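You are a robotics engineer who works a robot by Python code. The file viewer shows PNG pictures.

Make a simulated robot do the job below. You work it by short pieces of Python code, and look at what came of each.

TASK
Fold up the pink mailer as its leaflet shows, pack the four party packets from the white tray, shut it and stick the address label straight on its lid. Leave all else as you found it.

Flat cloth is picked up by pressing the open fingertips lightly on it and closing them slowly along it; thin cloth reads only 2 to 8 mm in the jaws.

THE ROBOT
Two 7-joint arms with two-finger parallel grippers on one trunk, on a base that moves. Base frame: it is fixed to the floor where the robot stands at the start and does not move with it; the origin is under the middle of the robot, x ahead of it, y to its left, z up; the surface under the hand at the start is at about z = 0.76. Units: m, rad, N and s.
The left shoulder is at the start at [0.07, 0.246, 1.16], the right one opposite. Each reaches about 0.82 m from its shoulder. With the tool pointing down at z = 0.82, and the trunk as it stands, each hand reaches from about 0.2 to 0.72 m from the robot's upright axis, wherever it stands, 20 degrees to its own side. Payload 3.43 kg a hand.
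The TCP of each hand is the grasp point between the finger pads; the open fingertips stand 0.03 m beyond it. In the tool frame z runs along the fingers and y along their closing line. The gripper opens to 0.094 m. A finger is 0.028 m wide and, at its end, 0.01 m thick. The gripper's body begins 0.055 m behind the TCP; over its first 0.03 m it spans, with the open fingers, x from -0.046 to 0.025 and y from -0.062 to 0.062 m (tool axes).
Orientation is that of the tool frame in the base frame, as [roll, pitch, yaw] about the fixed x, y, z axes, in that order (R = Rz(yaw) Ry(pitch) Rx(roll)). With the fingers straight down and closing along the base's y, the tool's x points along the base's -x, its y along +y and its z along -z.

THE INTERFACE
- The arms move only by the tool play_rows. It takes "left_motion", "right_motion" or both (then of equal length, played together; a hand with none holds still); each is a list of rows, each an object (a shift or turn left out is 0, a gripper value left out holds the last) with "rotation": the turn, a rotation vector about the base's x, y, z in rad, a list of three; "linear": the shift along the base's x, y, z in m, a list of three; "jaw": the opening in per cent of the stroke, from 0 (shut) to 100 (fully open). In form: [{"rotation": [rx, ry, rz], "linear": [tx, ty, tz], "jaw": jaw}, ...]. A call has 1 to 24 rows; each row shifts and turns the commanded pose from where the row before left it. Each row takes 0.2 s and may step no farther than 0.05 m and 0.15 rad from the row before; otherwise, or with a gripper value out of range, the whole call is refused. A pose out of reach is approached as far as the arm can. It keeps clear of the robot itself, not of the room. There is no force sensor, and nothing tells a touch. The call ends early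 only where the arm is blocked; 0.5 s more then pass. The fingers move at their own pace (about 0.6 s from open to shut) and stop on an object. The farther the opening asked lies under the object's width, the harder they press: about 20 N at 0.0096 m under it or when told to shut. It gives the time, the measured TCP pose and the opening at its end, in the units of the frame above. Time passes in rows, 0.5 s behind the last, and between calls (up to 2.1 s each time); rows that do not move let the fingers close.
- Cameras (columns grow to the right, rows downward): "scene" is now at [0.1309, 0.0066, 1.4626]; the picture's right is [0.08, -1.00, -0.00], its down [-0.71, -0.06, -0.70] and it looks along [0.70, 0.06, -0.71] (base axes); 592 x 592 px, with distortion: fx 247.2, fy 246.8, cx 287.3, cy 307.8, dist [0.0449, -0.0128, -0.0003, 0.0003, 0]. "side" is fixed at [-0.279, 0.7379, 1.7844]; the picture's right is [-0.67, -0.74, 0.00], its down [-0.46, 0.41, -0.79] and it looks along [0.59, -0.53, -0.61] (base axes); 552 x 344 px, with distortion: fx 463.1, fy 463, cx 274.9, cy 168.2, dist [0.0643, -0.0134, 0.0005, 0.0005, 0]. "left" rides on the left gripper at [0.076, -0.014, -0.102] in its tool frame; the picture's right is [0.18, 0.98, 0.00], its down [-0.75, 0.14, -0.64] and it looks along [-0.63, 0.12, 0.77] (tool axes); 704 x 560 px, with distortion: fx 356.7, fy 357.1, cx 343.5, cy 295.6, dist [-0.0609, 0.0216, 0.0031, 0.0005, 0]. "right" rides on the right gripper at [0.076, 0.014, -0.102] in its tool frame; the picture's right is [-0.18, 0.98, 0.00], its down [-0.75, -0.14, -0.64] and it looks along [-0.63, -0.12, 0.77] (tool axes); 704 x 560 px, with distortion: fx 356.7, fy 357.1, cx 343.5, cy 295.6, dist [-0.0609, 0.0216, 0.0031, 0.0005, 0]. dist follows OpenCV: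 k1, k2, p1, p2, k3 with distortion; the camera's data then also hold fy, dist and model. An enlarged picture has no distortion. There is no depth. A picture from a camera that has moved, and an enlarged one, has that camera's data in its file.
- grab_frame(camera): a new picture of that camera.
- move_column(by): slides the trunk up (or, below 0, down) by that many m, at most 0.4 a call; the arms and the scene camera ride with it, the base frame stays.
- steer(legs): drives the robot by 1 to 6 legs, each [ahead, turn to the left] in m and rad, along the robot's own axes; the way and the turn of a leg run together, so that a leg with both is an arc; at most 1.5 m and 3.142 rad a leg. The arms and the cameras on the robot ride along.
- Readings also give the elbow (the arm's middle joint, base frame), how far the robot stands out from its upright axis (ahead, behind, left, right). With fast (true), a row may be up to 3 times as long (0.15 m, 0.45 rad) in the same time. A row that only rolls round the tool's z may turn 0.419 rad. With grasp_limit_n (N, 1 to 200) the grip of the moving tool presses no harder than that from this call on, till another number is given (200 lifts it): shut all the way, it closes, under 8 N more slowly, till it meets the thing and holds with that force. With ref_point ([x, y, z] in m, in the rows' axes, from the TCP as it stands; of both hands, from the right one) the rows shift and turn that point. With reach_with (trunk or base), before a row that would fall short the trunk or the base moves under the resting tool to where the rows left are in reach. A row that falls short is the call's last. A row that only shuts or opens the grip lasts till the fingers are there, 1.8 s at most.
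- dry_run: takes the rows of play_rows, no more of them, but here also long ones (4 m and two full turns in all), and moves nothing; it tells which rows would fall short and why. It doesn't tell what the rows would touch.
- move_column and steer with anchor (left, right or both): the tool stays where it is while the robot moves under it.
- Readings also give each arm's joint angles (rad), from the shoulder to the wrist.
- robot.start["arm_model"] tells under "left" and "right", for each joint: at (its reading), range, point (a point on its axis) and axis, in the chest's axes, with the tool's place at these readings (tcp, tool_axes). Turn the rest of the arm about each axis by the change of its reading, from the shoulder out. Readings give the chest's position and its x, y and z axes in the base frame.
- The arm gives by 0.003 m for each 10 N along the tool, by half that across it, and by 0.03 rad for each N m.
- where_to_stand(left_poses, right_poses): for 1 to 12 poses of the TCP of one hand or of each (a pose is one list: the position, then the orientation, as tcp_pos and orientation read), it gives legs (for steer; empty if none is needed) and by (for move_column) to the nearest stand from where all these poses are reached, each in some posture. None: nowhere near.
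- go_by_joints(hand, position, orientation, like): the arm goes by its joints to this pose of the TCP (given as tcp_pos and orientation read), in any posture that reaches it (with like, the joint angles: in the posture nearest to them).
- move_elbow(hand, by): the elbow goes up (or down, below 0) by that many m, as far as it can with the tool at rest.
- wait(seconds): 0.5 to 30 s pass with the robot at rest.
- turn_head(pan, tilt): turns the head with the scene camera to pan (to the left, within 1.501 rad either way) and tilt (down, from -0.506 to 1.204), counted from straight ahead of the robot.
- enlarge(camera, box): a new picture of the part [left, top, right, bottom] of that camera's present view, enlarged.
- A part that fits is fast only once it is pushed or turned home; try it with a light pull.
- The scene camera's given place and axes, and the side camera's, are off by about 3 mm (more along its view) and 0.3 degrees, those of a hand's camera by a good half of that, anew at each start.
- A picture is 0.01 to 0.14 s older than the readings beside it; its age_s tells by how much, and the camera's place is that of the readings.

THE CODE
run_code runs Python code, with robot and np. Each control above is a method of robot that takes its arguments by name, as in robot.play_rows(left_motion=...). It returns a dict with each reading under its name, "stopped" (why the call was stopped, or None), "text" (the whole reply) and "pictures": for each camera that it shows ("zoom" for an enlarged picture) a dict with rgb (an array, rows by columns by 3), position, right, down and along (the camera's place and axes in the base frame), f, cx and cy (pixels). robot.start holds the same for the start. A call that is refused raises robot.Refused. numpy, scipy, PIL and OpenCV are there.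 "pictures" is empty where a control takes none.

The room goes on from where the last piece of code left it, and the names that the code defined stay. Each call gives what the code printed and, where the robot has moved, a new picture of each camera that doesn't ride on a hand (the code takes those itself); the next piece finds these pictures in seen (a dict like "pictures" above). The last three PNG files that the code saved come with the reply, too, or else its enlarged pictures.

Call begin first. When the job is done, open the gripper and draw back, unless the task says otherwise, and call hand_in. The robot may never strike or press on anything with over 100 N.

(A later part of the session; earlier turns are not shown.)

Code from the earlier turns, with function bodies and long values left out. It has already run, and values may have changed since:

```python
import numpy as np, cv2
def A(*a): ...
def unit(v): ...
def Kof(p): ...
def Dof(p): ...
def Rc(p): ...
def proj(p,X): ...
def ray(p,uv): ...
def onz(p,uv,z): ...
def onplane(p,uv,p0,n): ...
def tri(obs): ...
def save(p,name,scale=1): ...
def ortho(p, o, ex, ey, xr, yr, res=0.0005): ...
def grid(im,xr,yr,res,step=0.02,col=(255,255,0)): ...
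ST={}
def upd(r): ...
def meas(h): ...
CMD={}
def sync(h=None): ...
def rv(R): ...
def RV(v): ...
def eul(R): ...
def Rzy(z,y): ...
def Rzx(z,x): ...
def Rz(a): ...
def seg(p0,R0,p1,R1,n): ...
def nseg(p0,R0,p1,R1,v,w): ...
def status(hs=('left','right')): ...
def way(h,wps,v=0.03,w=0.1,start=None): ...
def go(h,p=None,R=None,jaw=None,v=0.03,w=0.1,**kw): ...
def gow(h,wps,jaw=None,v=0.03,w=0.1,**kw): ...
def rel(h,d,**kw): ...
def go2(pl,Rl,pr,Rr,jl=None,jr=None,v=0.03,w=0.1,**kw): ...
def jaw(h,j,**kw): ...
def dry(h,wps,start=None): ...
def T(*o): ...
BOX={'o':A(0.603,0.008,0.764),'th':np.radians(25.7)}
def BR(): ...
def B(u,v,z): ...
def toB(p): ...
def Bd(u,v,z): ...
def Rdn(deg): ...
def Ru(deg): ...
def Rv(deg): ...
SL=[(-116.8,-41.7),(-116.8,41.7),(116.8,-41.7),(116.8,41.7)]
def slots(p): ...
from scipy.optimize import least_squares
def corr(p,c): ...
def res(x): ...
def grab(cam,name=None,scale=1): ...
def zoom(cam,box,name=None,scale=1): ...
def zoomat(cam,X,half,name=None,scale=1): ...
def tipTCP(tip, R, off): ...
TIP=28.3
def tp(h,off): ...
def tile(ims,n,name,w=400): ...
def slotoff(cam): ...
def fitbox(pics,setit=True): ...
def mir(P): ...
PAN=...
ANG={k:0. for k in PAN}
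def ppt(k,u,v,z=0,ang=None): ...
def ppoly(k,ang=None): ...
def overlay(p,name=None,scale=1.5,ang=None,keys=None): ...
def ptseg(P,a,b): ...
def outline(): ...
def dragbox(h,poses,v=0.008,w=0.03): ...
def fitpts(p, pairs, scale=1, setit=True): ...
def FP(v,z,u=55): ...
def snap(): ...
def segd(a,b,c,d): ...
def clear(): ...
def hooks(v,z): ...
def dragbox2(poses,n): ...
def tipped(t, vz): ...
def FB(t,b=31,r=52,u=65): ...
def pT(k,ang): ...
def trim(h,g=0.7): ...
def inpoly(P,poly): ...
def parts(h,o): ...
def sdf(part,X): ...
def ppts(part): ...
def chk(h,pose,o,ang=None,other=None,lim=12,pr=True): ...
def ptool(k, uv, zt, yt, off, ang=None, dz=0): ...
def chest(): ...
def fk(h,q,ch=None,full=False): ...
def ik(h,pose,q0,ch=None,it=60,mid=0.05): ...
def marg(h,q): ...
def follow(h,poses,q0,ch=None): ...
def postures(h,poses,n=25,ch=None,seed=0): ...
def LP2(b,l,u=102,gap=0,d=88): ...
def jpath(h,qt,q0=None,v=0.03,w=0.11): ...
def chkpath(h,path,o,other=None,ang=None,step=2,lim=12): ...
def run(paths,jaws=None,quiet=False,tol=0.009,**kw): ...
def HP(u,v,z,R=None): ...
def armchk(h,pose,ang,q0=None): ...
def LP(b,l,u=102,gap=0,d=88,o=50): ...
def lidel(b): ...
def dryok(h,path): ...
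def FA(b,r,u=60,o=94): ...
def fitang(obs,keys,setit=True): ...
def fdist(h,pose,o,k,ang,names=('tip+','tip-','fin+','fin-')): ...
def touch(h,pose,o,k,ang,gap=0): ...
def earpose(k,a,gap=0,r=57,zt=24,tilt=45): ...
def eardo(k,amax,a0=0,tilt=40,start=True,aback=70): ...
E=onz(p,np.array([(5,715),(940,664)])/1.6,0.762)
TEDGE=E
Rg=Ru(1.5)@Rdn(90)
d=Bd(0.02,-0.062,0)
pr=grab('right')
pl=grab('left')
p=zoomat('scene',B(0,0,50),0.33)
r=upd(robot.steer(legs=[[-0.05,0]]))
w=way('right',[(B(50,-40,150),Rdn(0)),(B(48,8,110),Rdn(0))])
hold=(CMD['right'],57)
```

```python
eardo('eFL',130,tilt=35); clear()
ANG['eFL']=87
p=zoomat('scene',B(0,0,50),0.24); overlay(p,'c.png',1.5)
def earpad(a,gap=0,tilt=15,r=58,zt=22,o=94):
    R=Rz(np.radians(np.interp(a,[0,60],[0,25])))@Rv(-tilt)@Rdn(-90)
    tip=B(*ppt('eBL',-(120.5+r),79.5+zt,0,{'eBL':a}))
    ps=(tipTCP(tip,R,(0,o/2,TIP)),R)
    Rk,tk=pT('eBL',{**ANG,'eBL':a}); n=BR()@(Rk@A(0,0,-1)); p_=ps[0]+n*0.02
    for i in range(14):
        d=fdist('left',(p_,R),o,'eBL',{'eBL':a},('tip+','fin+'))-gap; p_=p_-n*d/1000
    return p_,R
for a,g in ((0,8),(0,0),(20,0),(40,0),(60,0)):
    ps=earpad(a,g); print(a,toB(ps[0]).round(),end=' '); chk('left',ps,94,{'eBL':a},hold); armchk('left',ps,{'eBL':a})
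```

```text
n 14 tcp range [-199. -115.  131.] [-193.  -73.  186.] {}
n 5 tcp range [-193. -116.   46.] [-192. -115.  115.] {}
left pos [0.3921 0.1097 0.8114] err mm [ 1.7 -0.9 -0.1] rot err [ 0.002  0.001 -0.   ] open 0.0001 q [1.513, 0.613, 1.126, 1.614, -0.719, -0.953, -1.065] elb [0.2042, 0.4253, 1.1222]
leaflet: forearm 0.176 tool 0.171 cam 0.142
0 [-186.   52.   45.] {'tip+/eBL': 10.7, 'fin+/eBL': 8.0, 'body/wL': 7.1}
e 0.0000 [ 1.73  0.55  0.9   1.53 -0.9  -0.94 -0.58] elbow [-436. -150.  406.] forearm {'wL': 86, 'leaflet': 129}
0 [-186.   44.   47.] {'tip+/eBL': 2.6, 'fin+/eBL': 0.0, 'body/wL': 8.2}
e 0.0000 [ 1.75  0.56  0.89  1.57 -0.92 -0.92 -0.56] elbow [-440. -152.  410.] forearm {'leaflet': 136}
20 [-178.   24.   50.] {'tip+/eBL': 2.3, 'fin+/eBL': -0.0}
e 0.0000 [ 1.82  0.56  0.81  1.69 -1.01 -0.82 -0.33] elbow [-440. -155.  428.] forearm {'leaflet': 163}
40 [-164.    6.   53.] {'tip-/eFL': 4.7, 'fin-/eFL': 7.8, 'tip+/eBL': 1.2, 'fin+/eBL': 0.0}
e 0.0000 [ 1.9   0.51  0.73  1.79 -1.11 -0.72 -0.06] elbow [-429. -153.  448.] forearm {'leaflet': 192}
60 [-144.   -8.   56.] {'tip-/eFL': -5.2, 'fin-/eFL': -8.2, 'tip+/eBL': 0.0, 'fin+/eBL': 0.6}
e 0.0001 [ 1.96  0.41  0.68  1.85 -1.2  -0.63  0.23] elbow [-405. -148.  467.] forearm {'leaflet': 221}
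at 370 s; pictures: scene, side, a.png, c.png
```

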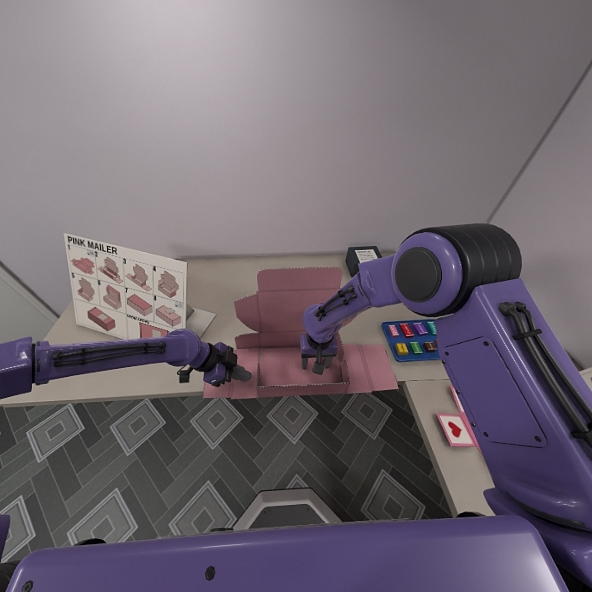

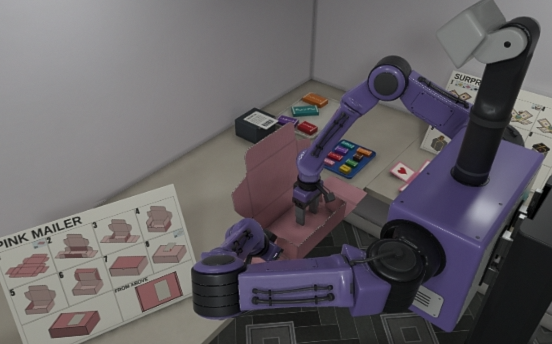

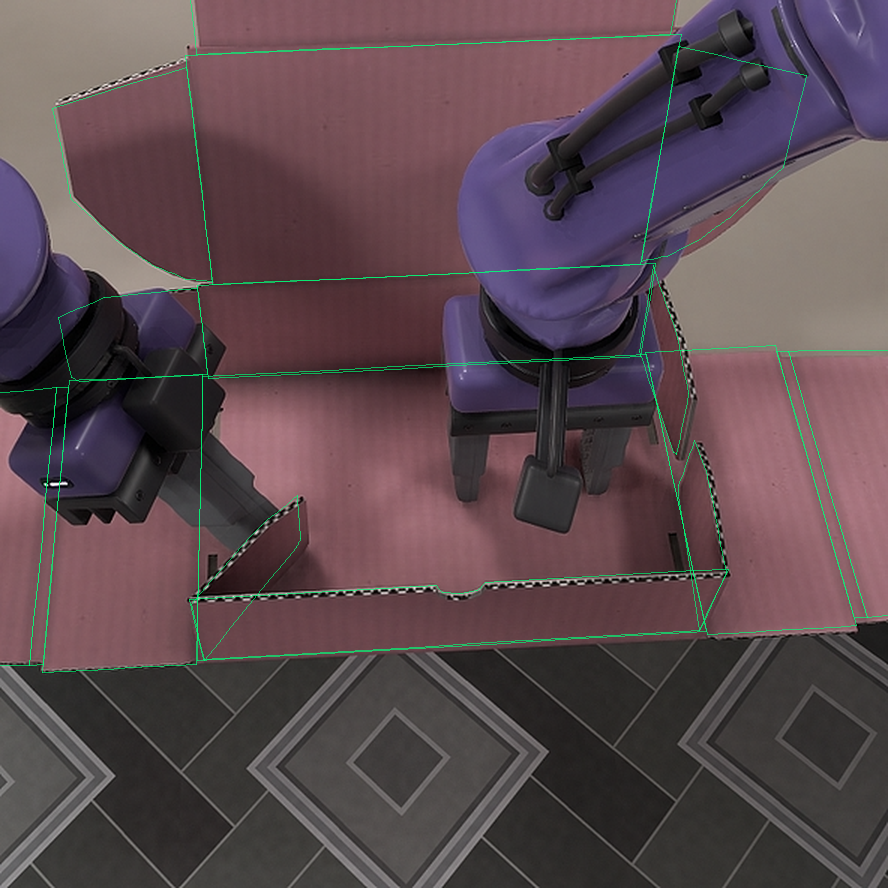

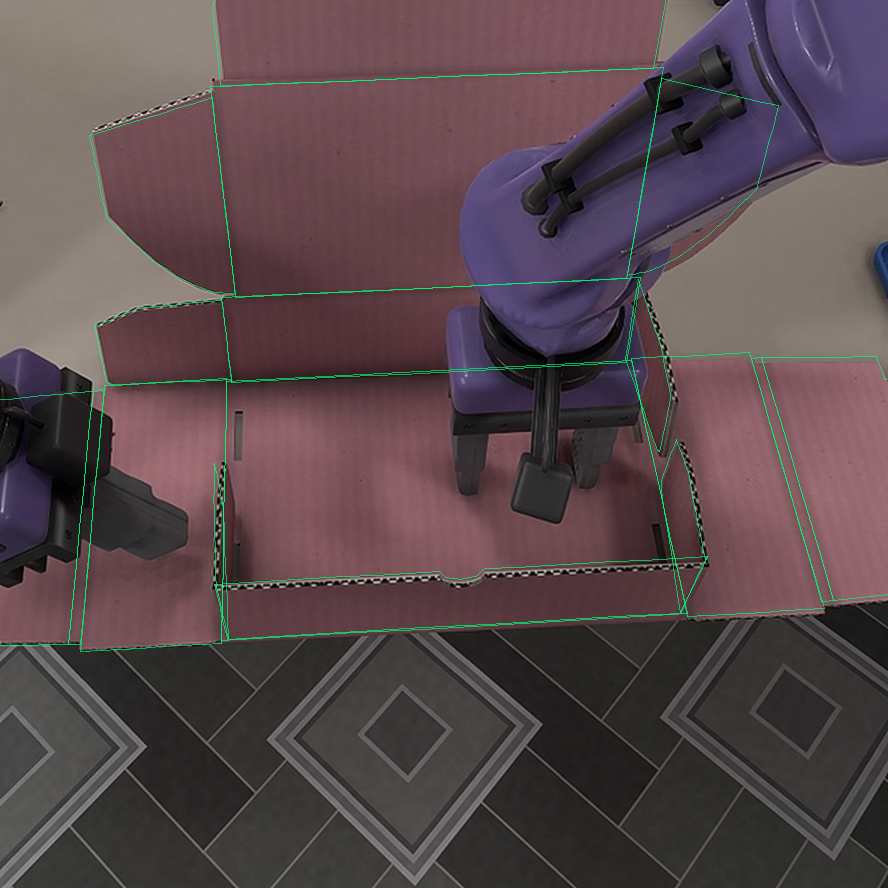

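```python
ANG['eFL']=89
def eo(a): return float(np.interp(a,[0,15,55,130],[94,94,36,30]))
def earpad(a,gap=0,tilt=17,r=58,zt=20):
    o=eo(a)
    R=Rz(np.radians(np.interp(a,[0,60,130],[0,20,60])))@Rv(-tilt)@Rdn(-90)
    tip=B(*ppt('eBL',-(120.5+r),79.5+zt,0,{'eBL':a}))
    ps=(tipTCP(tip,R,(0,o/2,TIP)),R)
    Rk,tk=pT('eBL',{**ANG,'eBL':a}); n=BR()@(Rk@A(0,0,-1)); p_=ps[0]+n*0.012
    for i in range(14):
        d=fdist('left',(p_,R),o,'eBL',{'eBL':a},('tip+','fin+'))-gap; p_=p_-n*d/1000
    return p_,R
for a,g in ((0,7),(0,0),(15,0),(30,0),(45,0),(60,0),(90,0),(110,0),(130,0)):
    ps=earpad(a,g); print(a,toB(ps[0]).round(),end=' '); chk('left',ps,eo(a),{'eBL':a},hold)
ps=earpad(0,7); out=(ps[0]+Bd(-0.042,-0.004,0.01),ps[1]); out0=(out[0]+Bd(0,-0.06,0.02),out[1])
w=way('left',[(CMD['left'][0]+Bd(-0.03,0,0.03),None),out0,out,ps],v=0.015); chkpath('left',w,94,hold,step=1); armchk('left',out,{})
```

```text
0 [-187.   51.   43.] {'tip+/eBL': 9.8, 'fin+/eBL': 7.0, 'body/wL': 11.5}
0 [-187.   44.   45.] {'tip+/eBL': 2.7, 'fin+/eBL': -0.0}
15 [-183.   28.   47.] {'tip+/eBL': 1.9, 'fin+/eBL': -0.0}
30 [-177.   24.   50.] {'tip+/eBL': 0.9, 'fin+/eBL': 0.0}
45 [-168.   21.   52.] {'tip+/eBL': 0.2, 'fin+/eBL': 0.0}
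60 [-159.   18.   53.] {'tip-/eFL': 8.6, 'fin-/eFL': 10.3, 'tip+/eBL': -0.0, 'fin+/eBL': 1.8}
90 [-127.    7.   56.] {'tip-/eFL': -2.6, 'fin-/eFL': -7.5, 'tip+/eBL': 0.0, 'fin+/eBL': 3.0}
110 [-104.    9.   55.] {'tip+/eBL': 0.0, 'fin+/eBL': 4.1, 'tip-/eBL': 11.2}
130 [-84.  17.  55.] {'tip+/eBL': 0.0, 'fin+/eBL': 7.2, 'tip-/eBL': 9.5, 'fin-/eBL': 11.9}
n 15 tcp range [-229.  -31.   43.] [-179.   51.   78.] {'tip+/eBL': (7.7, 12), 'fin+/eBL': (6.6, 13), 'body/wL': (11.5, 14)}
e 0.0000 [ 1.74  0.7   0.91  1.59 -0.89 -0.96 -0.67] elbow [-473. -172.  406.] forearm {'leaflet': 115}
at 370 s; pictures: none, as the robot has not moved
```

```python
def eo(a): return float(np.interp(a,[0,15,60,130],[94,94,26,22]))
def earpad(a,gap=0,tilt=17,zt=20):
    o=eo(a); r=np.interp(a,[0,60,90,130],[58,54,48,54])
    R=Rz(np.radians(np.interp(a,[0,60,90,130],[0,28,60,80])))@Rv(-tilt)@Rdn(-90)
    tip=B(*ppt('eBL',-(120.5+r),79.5+zt,0,{'eBL':a}))
    ps=(tipTCP(tip,R,(0,o/2,TIP)),R)
    Rk,tk=pT('eBL',{**ANG,'eBL':a}); n=BR()@(Rk@A(0,0,-1)); p_=ps[0]+n*0.012
    for i in range(14):
        d=fdist('left',(p_,R),o,'eBL',{'eBL':a},('tip+','fin+'))-gap; p_=p_-n*d/1000
    return p_,R
bad=False
angs=list(np.arange(0,131,5))
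P=[earpad(a) for a in angs]
for a,ps in zip(angs,P):
    o=chk('left',ps,eo(a),{'eBL':a},hold,pr=False); o={k:v for k,v in o.items() if not k.endswith('eBL')}
    if o: print(a,o); bad|=min(o.values())<2
if not bad:
    dryok('left',w+P)
    run({'left':w[:5]},{'left':[0,0,100,100,100]},quiet=True); run({'left':w[5:-3]},quiet=True); trim('left'); clear(); run({'left':w[-3:]},quiet=True)
    run({'left':P+[P[-1]]},{'left':[eo(a)/0.94 for a in angs+[130]]})
    pk=zoomat('scene',B(0,0,50),0.22); overlay(pk,'a.png',1.5,{'eBL':130})
    run({'left':P[-2:14:-1]},quiet=True)
    ANG['eBL']=87
    p=zoomat('scene',B(0,0,50),0.24); overlay(p,'c.png',1.5)
```

```text
40 {'tip-/eFL': 11.2}
45 {'tip-/eFL': 9.8, 'fin-/eFL': 11.7}
50 {'tip-/eFL': 11.5, 'fin-/eFL': 9.9}
55 {'fin-/eFL': 11.5}
65 {'fin-/eFL': 11.3}
70 {'tip-/eFL': 11.6, 'fin-/eFL': 7.2}
75 {'tip-/eFL': 6.7, 'fin-/eFL': 2.1}
80 {'tip-/eFL': 2.7, 'fin-/eFL': -2.5}
85 {'tip-/eFL': 6.2, 'fin-/eFL': 1.6}
90 {'tip-/eFL': 11.7, 'fin-/eFL': 6.9}
95 {'fin-/eFL': 9.0}
at 370 s; pictures: none, as the robot has not moved
```

```python
def earpad(a,gap=0,tilt=17,zt=20):
    o=eo(a); r=np.interp(a,[0,60,75,90,130],[58,50,43,43,54])
    R=Rz(np.radians(np.interp(a,[0,60,90,130],[0,30,65,80])))@Rv(-tilt)@Rdn(-90)
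    tip=B(*ppt('eBL',-(120.5+r),79.5+zt,0,{'eBL':a}))
    ps=(tipTCP(tip,R,(0,o/2,TIP)),R)
    Rk,tk=pT('eBL',{**ANG,'eBL':a}); n=BR()@(Rk@A(0,0,-1)); p_=ps[0]+n*0.012
    for i in range(14):
        d=fdist('left',(p_,R),o,'eBL',{'eBL':a},('tip+','fin+'))-gap; p_=p_-n*d/1000
    return p_,R
bad=False
P=[earpad(a) for a in angs]
for a,ps in zip(angs,P):
    o=chk('left',ps,eo(a),{'eBL':a},hold,pr=False); o={k:v for k,v in o.items() if not k.endswith('eBL')}
    if o: print(a,o); bad|=min(o.values())<2
if not bad:
    dryok('left',w+P)
    run({'left':w[:5]},{'left':[0,0,100,100,100]},quiet=True); run({'left':w[5:-3]},quiet=True); trim('left'); clear(); run({'left':w[-3:]},quiet=True)
    run({'left':P+[P[-1]]},{'left':[eo(a)/0.94 for a in angs+[130]]})
    pk=zoomat('scene',B(0,0,50),0.22); overlay(pk,'a.png',1.5,{'eBL':130})
    run({'left':P[-2:15:-1]},quiet=True)
    ANG['eBL']=87
    p=zoomat('scene',B(0,0,50),0.24); overlay(p,'c.png',1.5)
```

```text
35 {'tip-/eFL': 11.1}
40 {'tip-/eFL': 8.3, 'fin-/eFL': 11.5}
45 {'tip-/eFL': 9.3, 'fin-/eFL': 8.4}
50 {'fin-/eFL': 9.0}
70 {'fin-/eFL': 9.2}
75 {'tip-/eFL': 10.5, 'fin-/eFL': 4.5}
80 {'tip-/eFL': 10.4, 'fin-/eFL': 4.7}
85 {'fin-/eFL': 9.4}
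leaflet: forearm 0.115 tool 0.099 cam 0.076
left pos [0.4427 0.0948 0.8192] err mm [0.1 1.8 1.7] rot err [ 0.008 -0.001  0.014] open 0.0256 q [1.932, 0.042, 0.658, 1.656, -1.386, -0.726, 1.623] elb [0.2559, 0.2827, 1.2472]
at 385 s; pictures: scene, side, a.png, c.png
```

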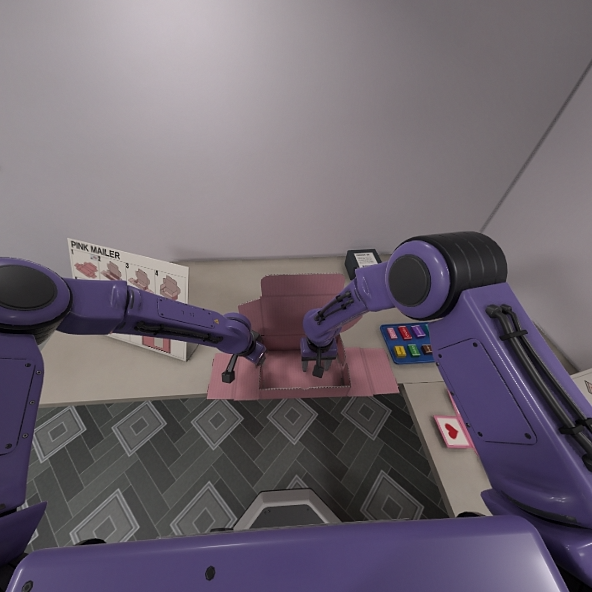

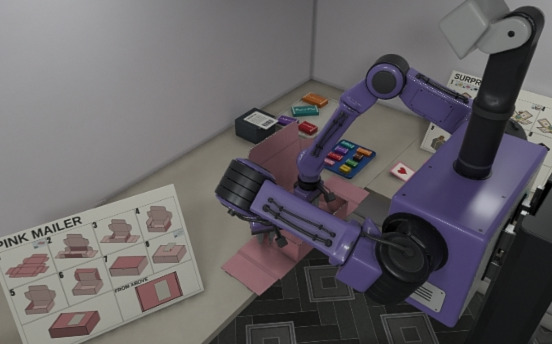

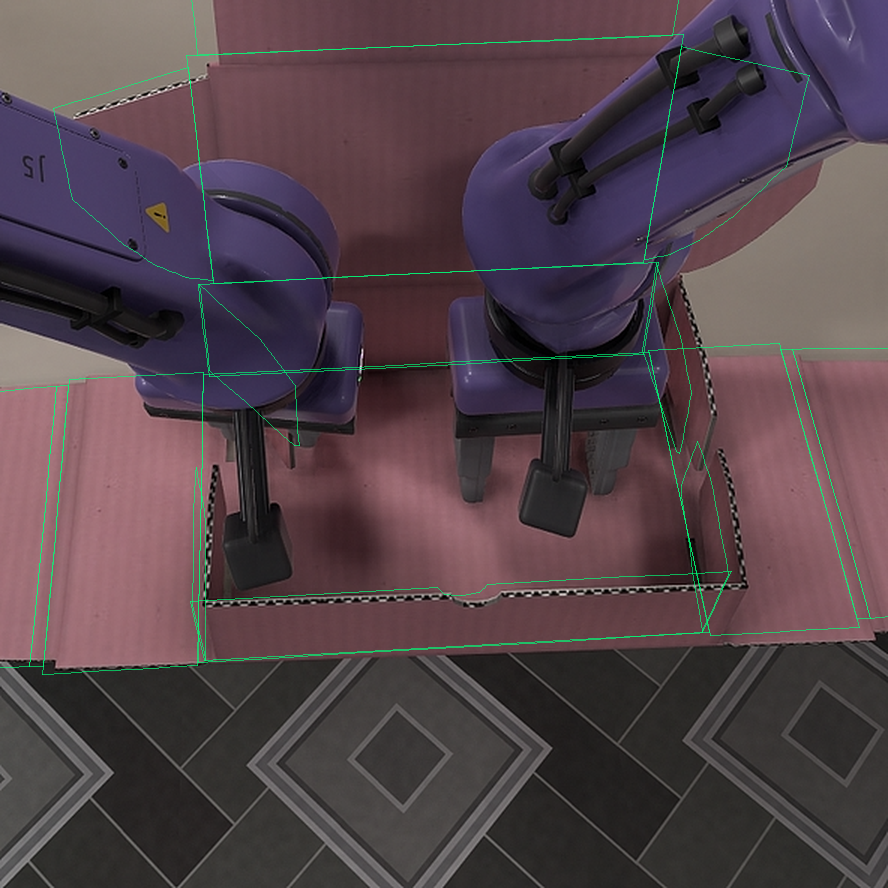

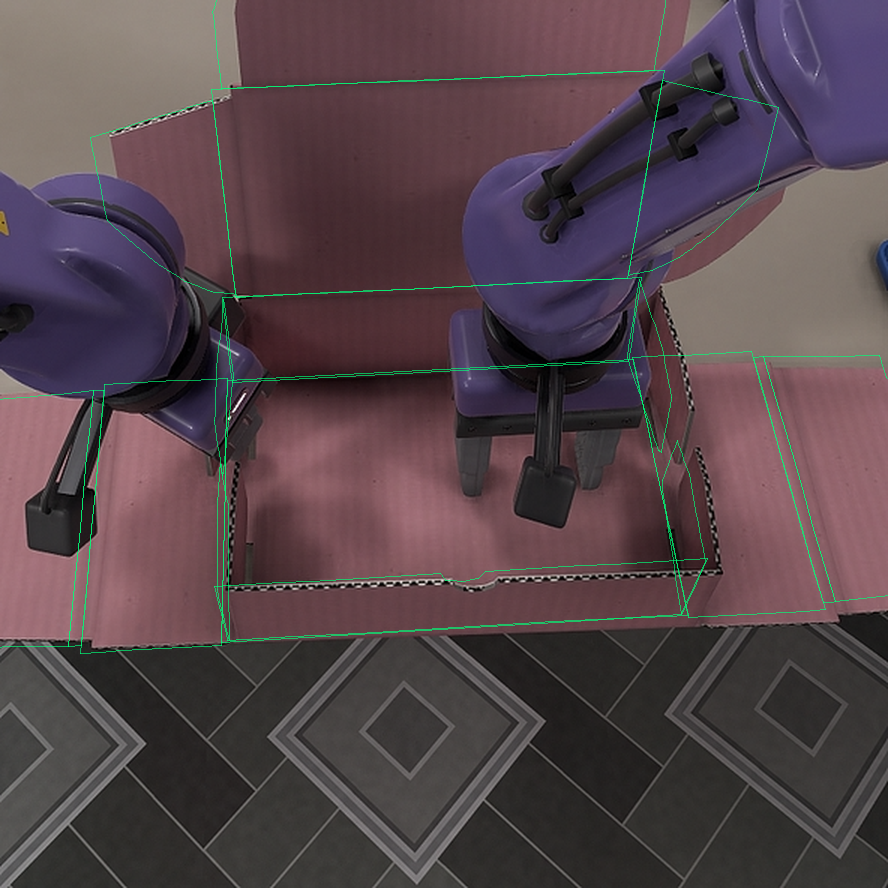

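```python
jaw('left',36,quiet=True)
rel('left',Bd(-0.012,-0.005,0.04),v=0.01,quiet=True)
gow('left',[(CMD['left'][0]+Bd(-0.03,-0.03,0.05),None),(B(-130,-30,150),Rdn(-45))]); clear()
p=zoomat('scene',B(0,0,50),0.24); pl=grab('left'); pr=grab('right')
overlay(p,'c.png',1.5); overlay(pl,'a.png',1.3); overlay(pr,'b.png',1.3)
```

```text
left pos [0.3792 0.1312 0.9167] err mm [-0.3  0.5  2.9] rot err [ 0.004 -0.    -0.001] open 0.0337 q [2.119, 0.325, 0.803, 1.859, -0.843, -1.098, 0.703] elb [0.2163, 0.3527, 1.2934]
leaflet: forearm 0.284 tool 0.244 cam 0.285
at 390 s; pictures: scene, side, c.png, a.png, b.png
```

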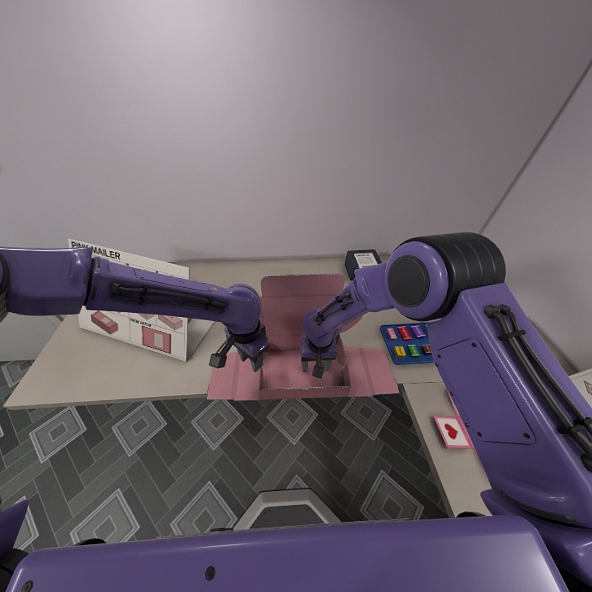

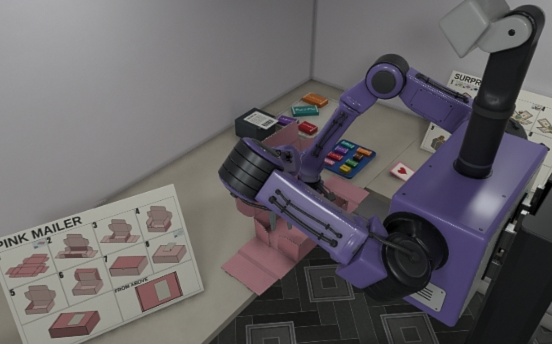

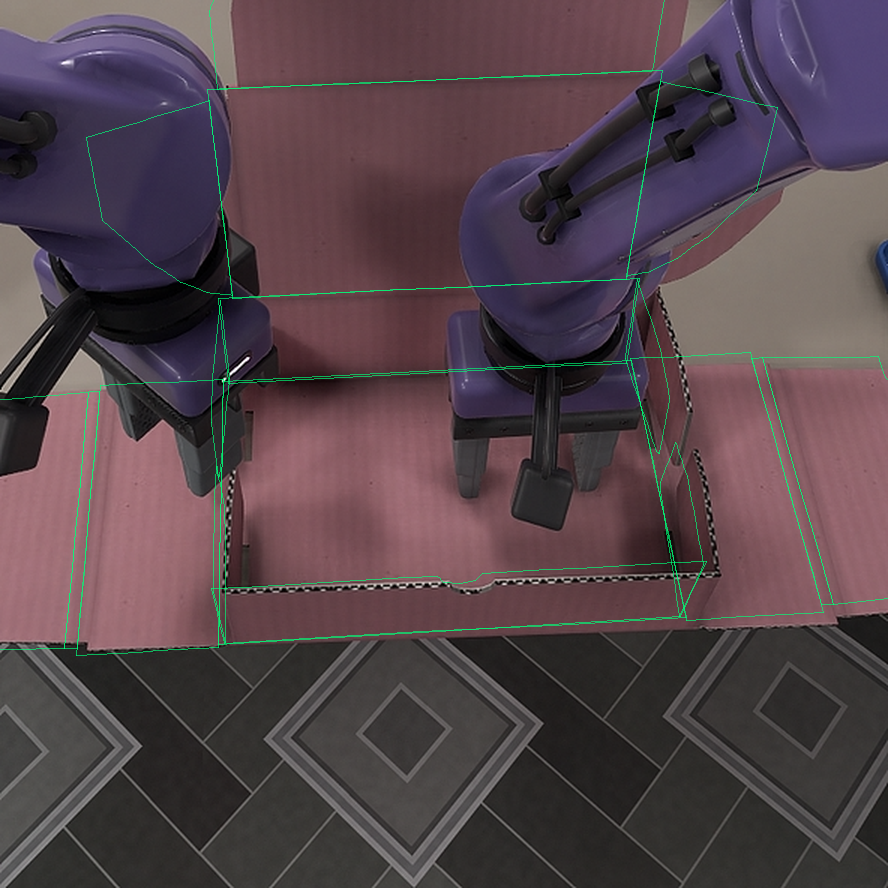

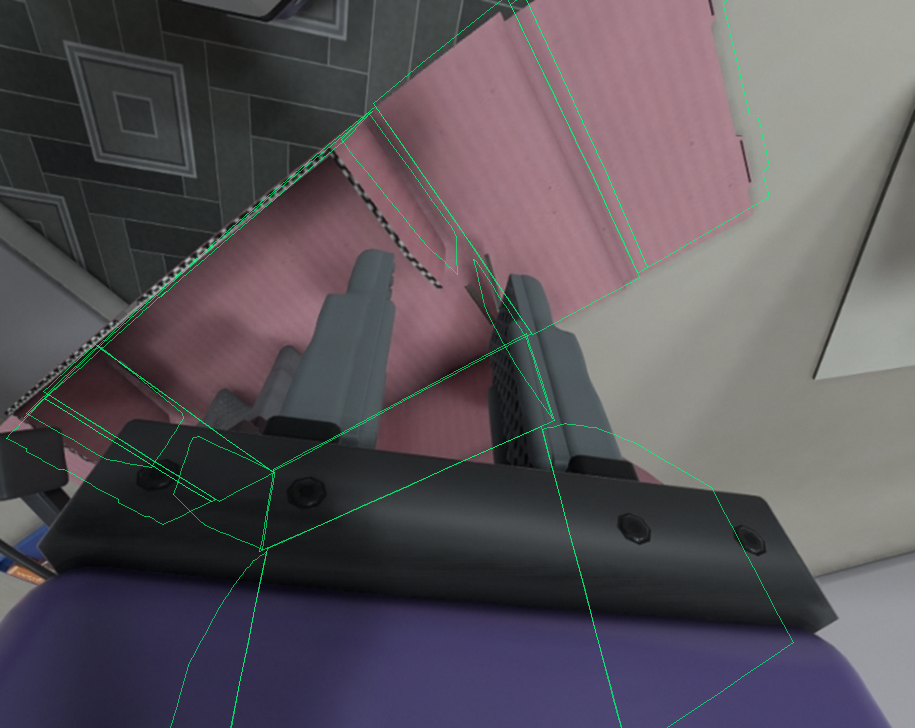

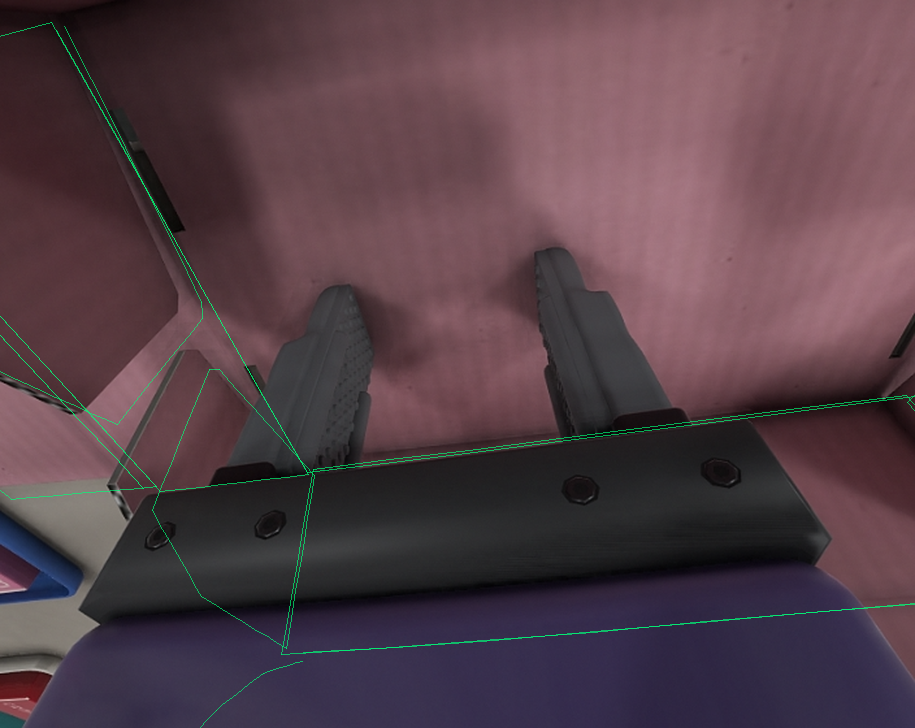

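```python
src6=r'''
from scipy.ndimage import map_coordinates
def _free():
    F={}
    for k,(par,h,ax,poly) in PAN.items():
        poly=np.array(poly,float); P=np.vstack([a+(b-a)*np.linspace(0,1,int(np.linalg.norm(b-a)/3)+2)[:-1,None] for a,b in zip(poly,np.roll(poly,-1,0))])
        keep=np.ones(len(P),bool)
        for j,(pj,hj,axj,polyj) in PAN.items():
            if j!=k and (pj==k or par==j):
                c=np.array(polyj,np.float32).reshape(-1,1,2); keep&=np.array([cv2.pointPolygonTest(c,(float(a),float(b)),True)<-1.5 for a,b in P])
        P=P[keep]
        if k=='base': P=np.vstack([P]+[np.array([(u+s*2.25,v+t) for s in(-1,1) for t in np.linspace(-15,15,7)]+[(u,v-16),(u,v+16)]) for u,v in SL])
        F[k]=np.c_[P,np.full(len(P),0. if k=='base' else -0.9)]
    return F
FREE=_free()
def pinkmask(rgb):
    f=cv2.GaussianBlur(rgb,(0,0),0.7).astype(float); s=(f[...,0]-f[...,1])/(f[...,0]+8)
    return (s>0.15)&(f[...,0]>f[...,2]*1.05)&(f[...,0]>35)&(s<0.6)
def visible(p,ang):
    c=toB(p['position']); T_={k:pT(k,ang) for k in PAN}; V={}
    for k in PAN:
        X=FREE[k]@T_[k][0].T+T_[k][1]; ok=np.ones(len(X),bool)
        for j in PAN:
            if j==k or not len(X): continue
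            R,t=T_[j]; cl=(c-t)@R; Xl=(X-t)@R; s=(-0.9-cl[2])/(Xl[:,2]-cl[2]+1e-9); H=cl+(Xl-cl)*s[:,None]
            m=(s>0)&(s<1-3/np.linalg.norm(Xl-cl,axis=1))&ok
            if m.any(): idx=np.where(m)[0]; ok[idx[inpoly(H[idx,:2],PAN[j][3])]]=False
        V[k]=ok
    return V
def autofit(pics,keys,box=True,scales=(4,2,1),panels=None):
    D=[]
    for p in pics:
        m=pinkmask(p['rgb']).astype(np.uint8); m=cv2.morphologyEx(m,cv2.MORPH_OPEN,np.ones((2,2),np.uint8))
        d1=cv2.distanceTransform(m,cv2.DIST_L2,5); d0=cv2.distanceTransform(1-m,cv2.DIST_L2,5); D.append((cv2.GaussianBlur(d1+d0,(0,0),1.0),d0))
    def setx(x):
        if box: BOX['o'][:2]=x[:2]/1000; BOX['th']=np.radians(x[2])
        ANG.update(zip(keys,x[3:]))
    x=np.r_[BOX['o'][:2]*1000,np.degrees(BOX['th']),[ANG[k] for k in keys]]; x0=x.copy()
    for sc in scales:
        setx(x); S=[]
        for p,(dt,d0) in zip(pics,D):
            V=visible(p,ANG); sel={}; H,W=dt.shape
            for k in panels or PAN:
                R,t=pT(k,ANG); F=FREE[k][V[k]]
                if not len(F): continue
                X=BOX['o']+(F@R.T+t)@BR().T/1000; C=(X-p['position'])@Rc(p).T
                ok=(C[:,2]>0.02)&(np.abs(C[:,:2]).max(1)<1.3*C[:,2]); uv=proj(p,X)
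                ok&=(uv[:,0]>3)&(uv[:,0]<W-4)&(uv[:,1]>3)&(uv[:,1]<H-4)
                mm=C[:,2]*1000/p['f']; ok&=map_coordinates(dt,uv.T[::-1],order=1,mode='nearest')*mm<3*sc+1
                if ok.any(): sel[k]=(F[ok],mm[ok])
            S.append(sel)
        def f(x):
            setx(x); out=[(x-x0)*0.03]; T_={k:pT(k,ANG) for k in PAN}
            for p,(dt,d0),sel in zip(pics,D,S):
                if not sel: continue
                X=np.vstack([F@T_[k][0].T+T_[k][1] for k,(F,mm) in sel.items()]); mm=np.concatenate([m for F,m in sel.values()])
                uv=proj(p,BOX['o']+X@BR().T/1000); out.append(map_coordinates(dt,uv.T[::-1],order=1,mode='nearest')*mm)
            return np.concatenate(out)
        s=least_squares(f,x,loss='cauchy',f_scale=sc,diff_step=None,jac=lambda x:np.array([(f(x+e*0.2)-f(x-e*0.2))/0.4 for e in np.eye(len(x))]).T,max_nfev=25); x=s.x
    setx(x); print('box',BOX['o'][:2],round(np.degrees(BOX['th']),2),{k:round(float(ANG[k]),1) for k in keys},'n',len(s.fun),'med',np.median(s.fun).round(2))
'''
open('lib6.py','w').write(src6); exec(src6)
rel('right',[0,0,0.012],v=0.005,quiet=True); rel('right',[0,0,0.10],quiet=True)
go2(B(-210,-60,190),Rdn(-60),B(210,-50,190),Rdn(60),jl=100,jr=100); clear()
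p=zoomat('scene',B(0,20,80),0.3); pl=grab('left'); pr=grab('right')
BOX['o']+=Bd(0.007,-0.002,0); BOX['th']-=np.radians(1.3)
autofit([p,pl,pr],['front','back','lid','eFL','eFR','eBL','eBR'])
overlay(p,'c.png',1.6); overlay(pl,'a.png',1.3); overlay(pr,'b.png',1.3)
```

```text
left pos [0.3392 0.2068 0.9557] err mm [1.9 1.8 1.9] rot err [-0.002 -0.002  0.006] open 0.0943 q [2.323, 0.66, 0.757, 2.108, -0.827, -1.25, 0.415] elb [0.1408, 0.4317, 1.3]
right pos [ 0.4137 -0.2105  0.9544] err mm [ 1.  -2.2  0.6] rot err [ 0.003 -0.003  0.004] open 0.0939 q [2.697, 0.496, 0.159, 2.103, -0.532, -0.906, -0.279] elb [0.2062, -0.3524, 1.3682]
leaflet: forearm 0.284 tool 0.218 cam 0.281
box [ 0.4282 -0.0012] 7.45 {'front': 87.8, 'back': 81.5, 'lid': 2.0, 'eFL': 89.8, 'eFR': 86.9, 'eBL': 86.2, 'eBR': 87.3} n 1297 med 1.46
at 396 s; pictures: scene, side, c.png, a.png, b.png
```

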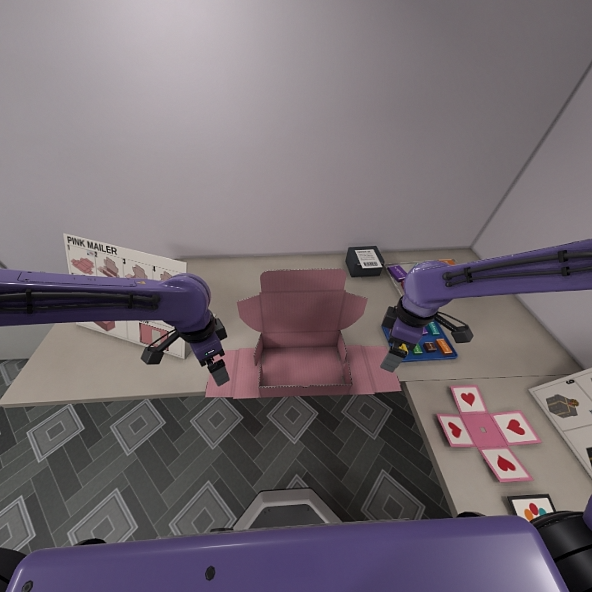

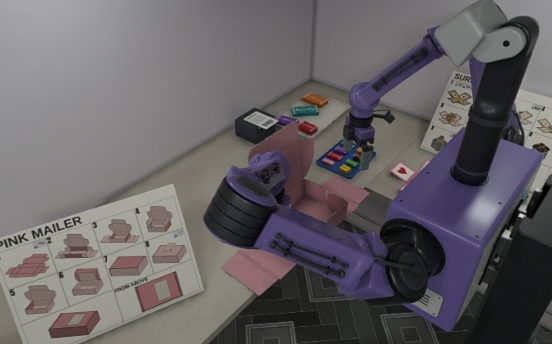

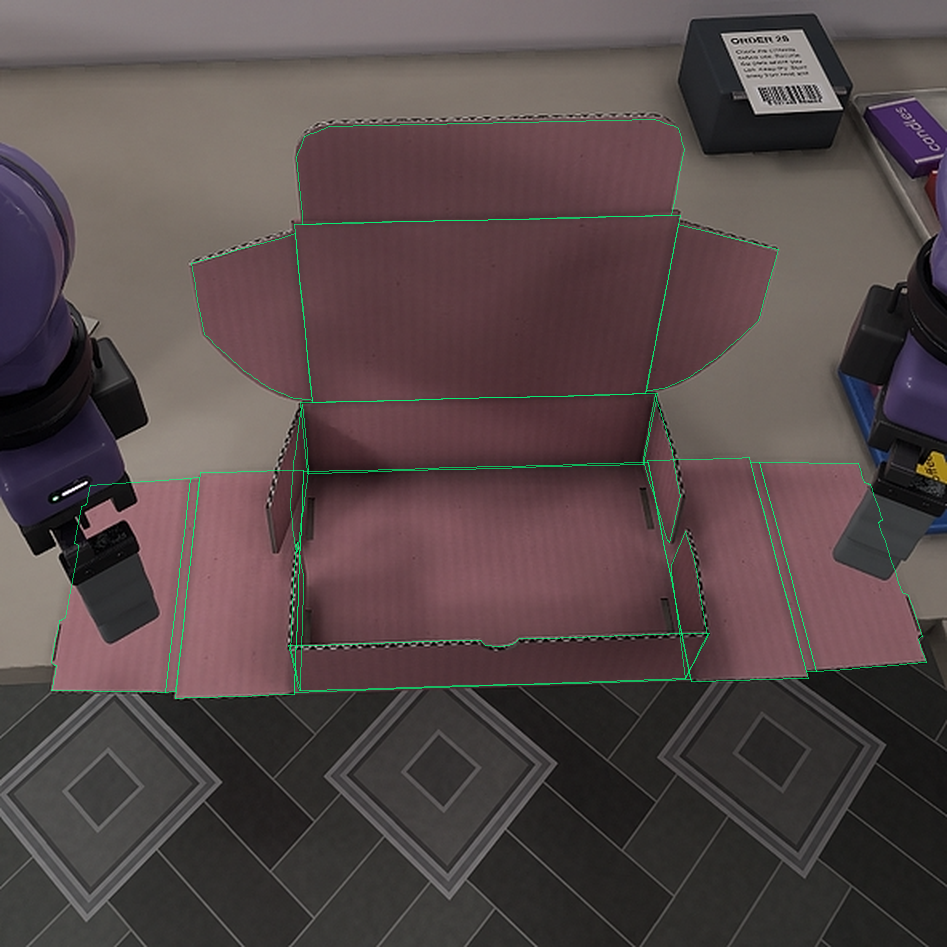

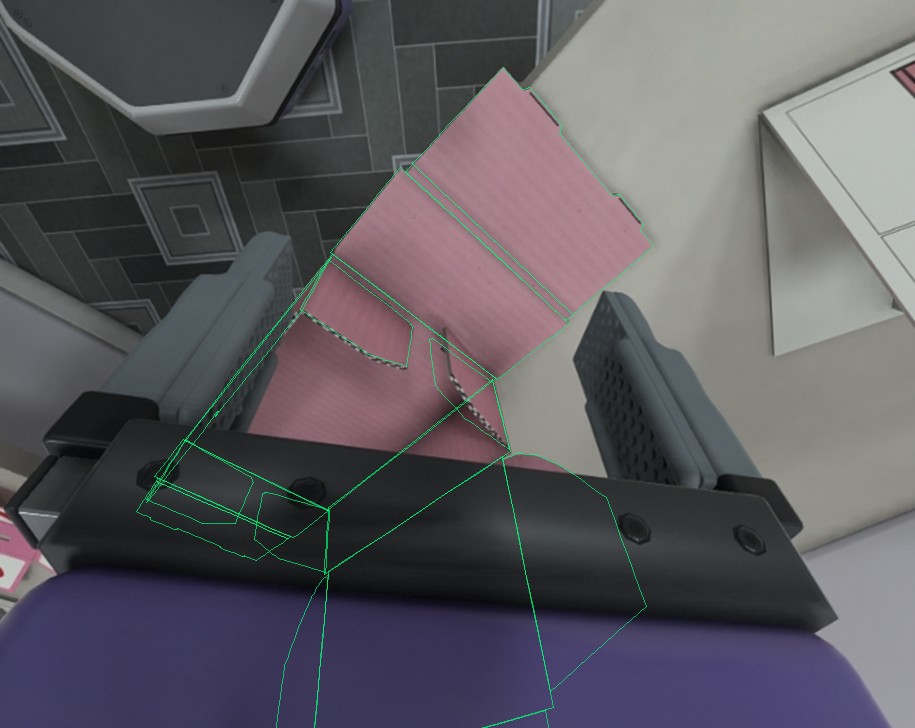

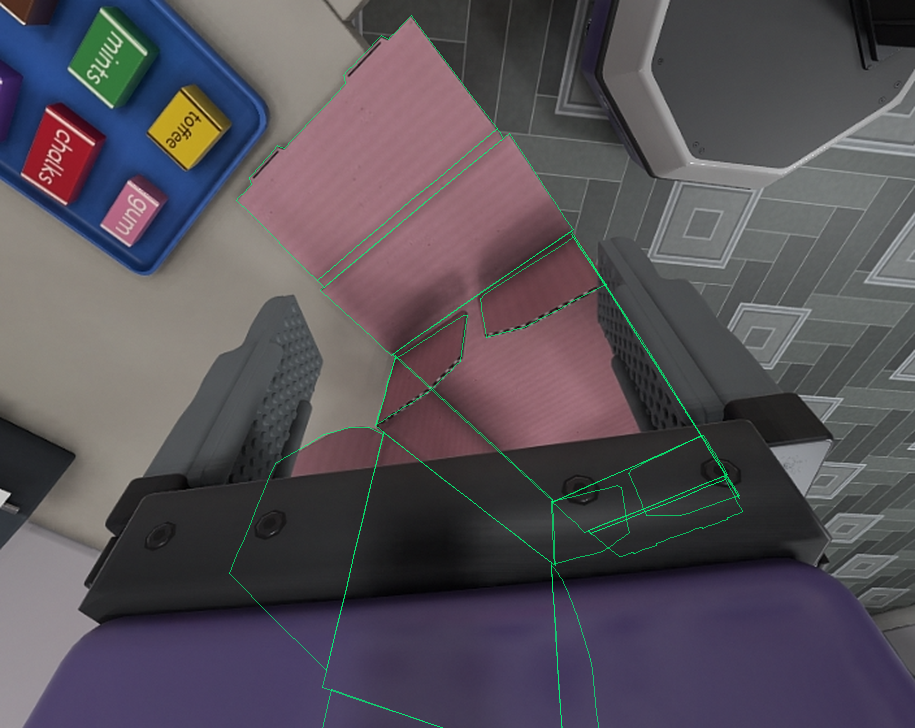

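```python
ANG['eBL']=73
autofit([p,pl],['eBL'],box=False,scales=(2,1),panels=['eBL'])
def holdbase(h,u,v,R,j=60):
    oth='left' if h=='right' else 'right'
    w=way(h,[(B(u,v-20,150),R),(B(u,v,105),R)]); chkpath(h,w,j*0.94,(CMD[oth],ST[oth+'_opening']*1000)); dryok(h,w)
    run({h:w},{h:j},quiet=True); trim(h)
    go(h,B(u,v,35),R,v=0.015,quiet=True); go(h,B(u,v,23.5),v=0.004)
holdbase('right',48,5,Rdn(0))
hold=(CMD['right'],57)
ps=earpose('eBL',66,10,tilt=35); up=(ps[0]+A(0,0,0.07),ps[1])
w=way('left',[up]); w2=way('left',[ps],start=up,v=0.02); wr=chkpath('left',w+w2,0,hold); armchk('left',ps,{})
if not any('leaflet' in k and v[0]<15 for k,v in wr.items()):
    run({'left':w},{'left':0},quiet=True); trim('left'); run({'left':w2},quiet=True); clear()
    eardo('eBL',130,a0=66,tilt=35,start=False,aback=72)
    ANG['eBL']=87
    p=zoomat('scene',B(0,0,50),0.24); autofit([p],['back','lid','eBL'],scales=(2,1)); overlay(p,'c.png',1.5)
```

```text
box [ 0.4282 -0.0012] 7.45 {'eBL': 77.5} n 80 med 1.21
n 13 tcp range [ 48. -40. 105.] [189.   5. 186.] {}
right pos [ 0.4402 -0.0479  0.7928] err mm [0.9 0.2 5.5] rot err [-0.    -0.002  0.003] open 0.0558 q [2.11, -0.175, 0.234, 1.663, -0.122, -0.525, 0.651] elb [0.2989, -0.1476, 1.2678]
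n 13 tcp range [-213.  -52.   52.] [-183.   42.  182.] {}
e 0.0001 [ 1.5   0.74  1.16  1.52 -0.71 -0.92 -0.99] elbow [-481. -187.  357.] forearm {'leaflet': 100}
leaflet: forearm 0.1 tool 0.099 cam 0.067
left pos [0.4402 0.1104 0.8169] err mm [ 0.9  0.3 -0.6] rot err [-0.004  0.004  0.001] open 0.0 q [1.848, 0.473, 0.73, 1.761, -1.107, -0.272, -0.225] elb [0.2229, 0.3986, 1.1927]
box [ 0.4276 -0.0016] 7.67 {'back': 81.1, 'lid': 0.6, 'eBL': 87.5} n 566 med 1.14
at 411 s; pictures: scene, side, a.png, c.png
```

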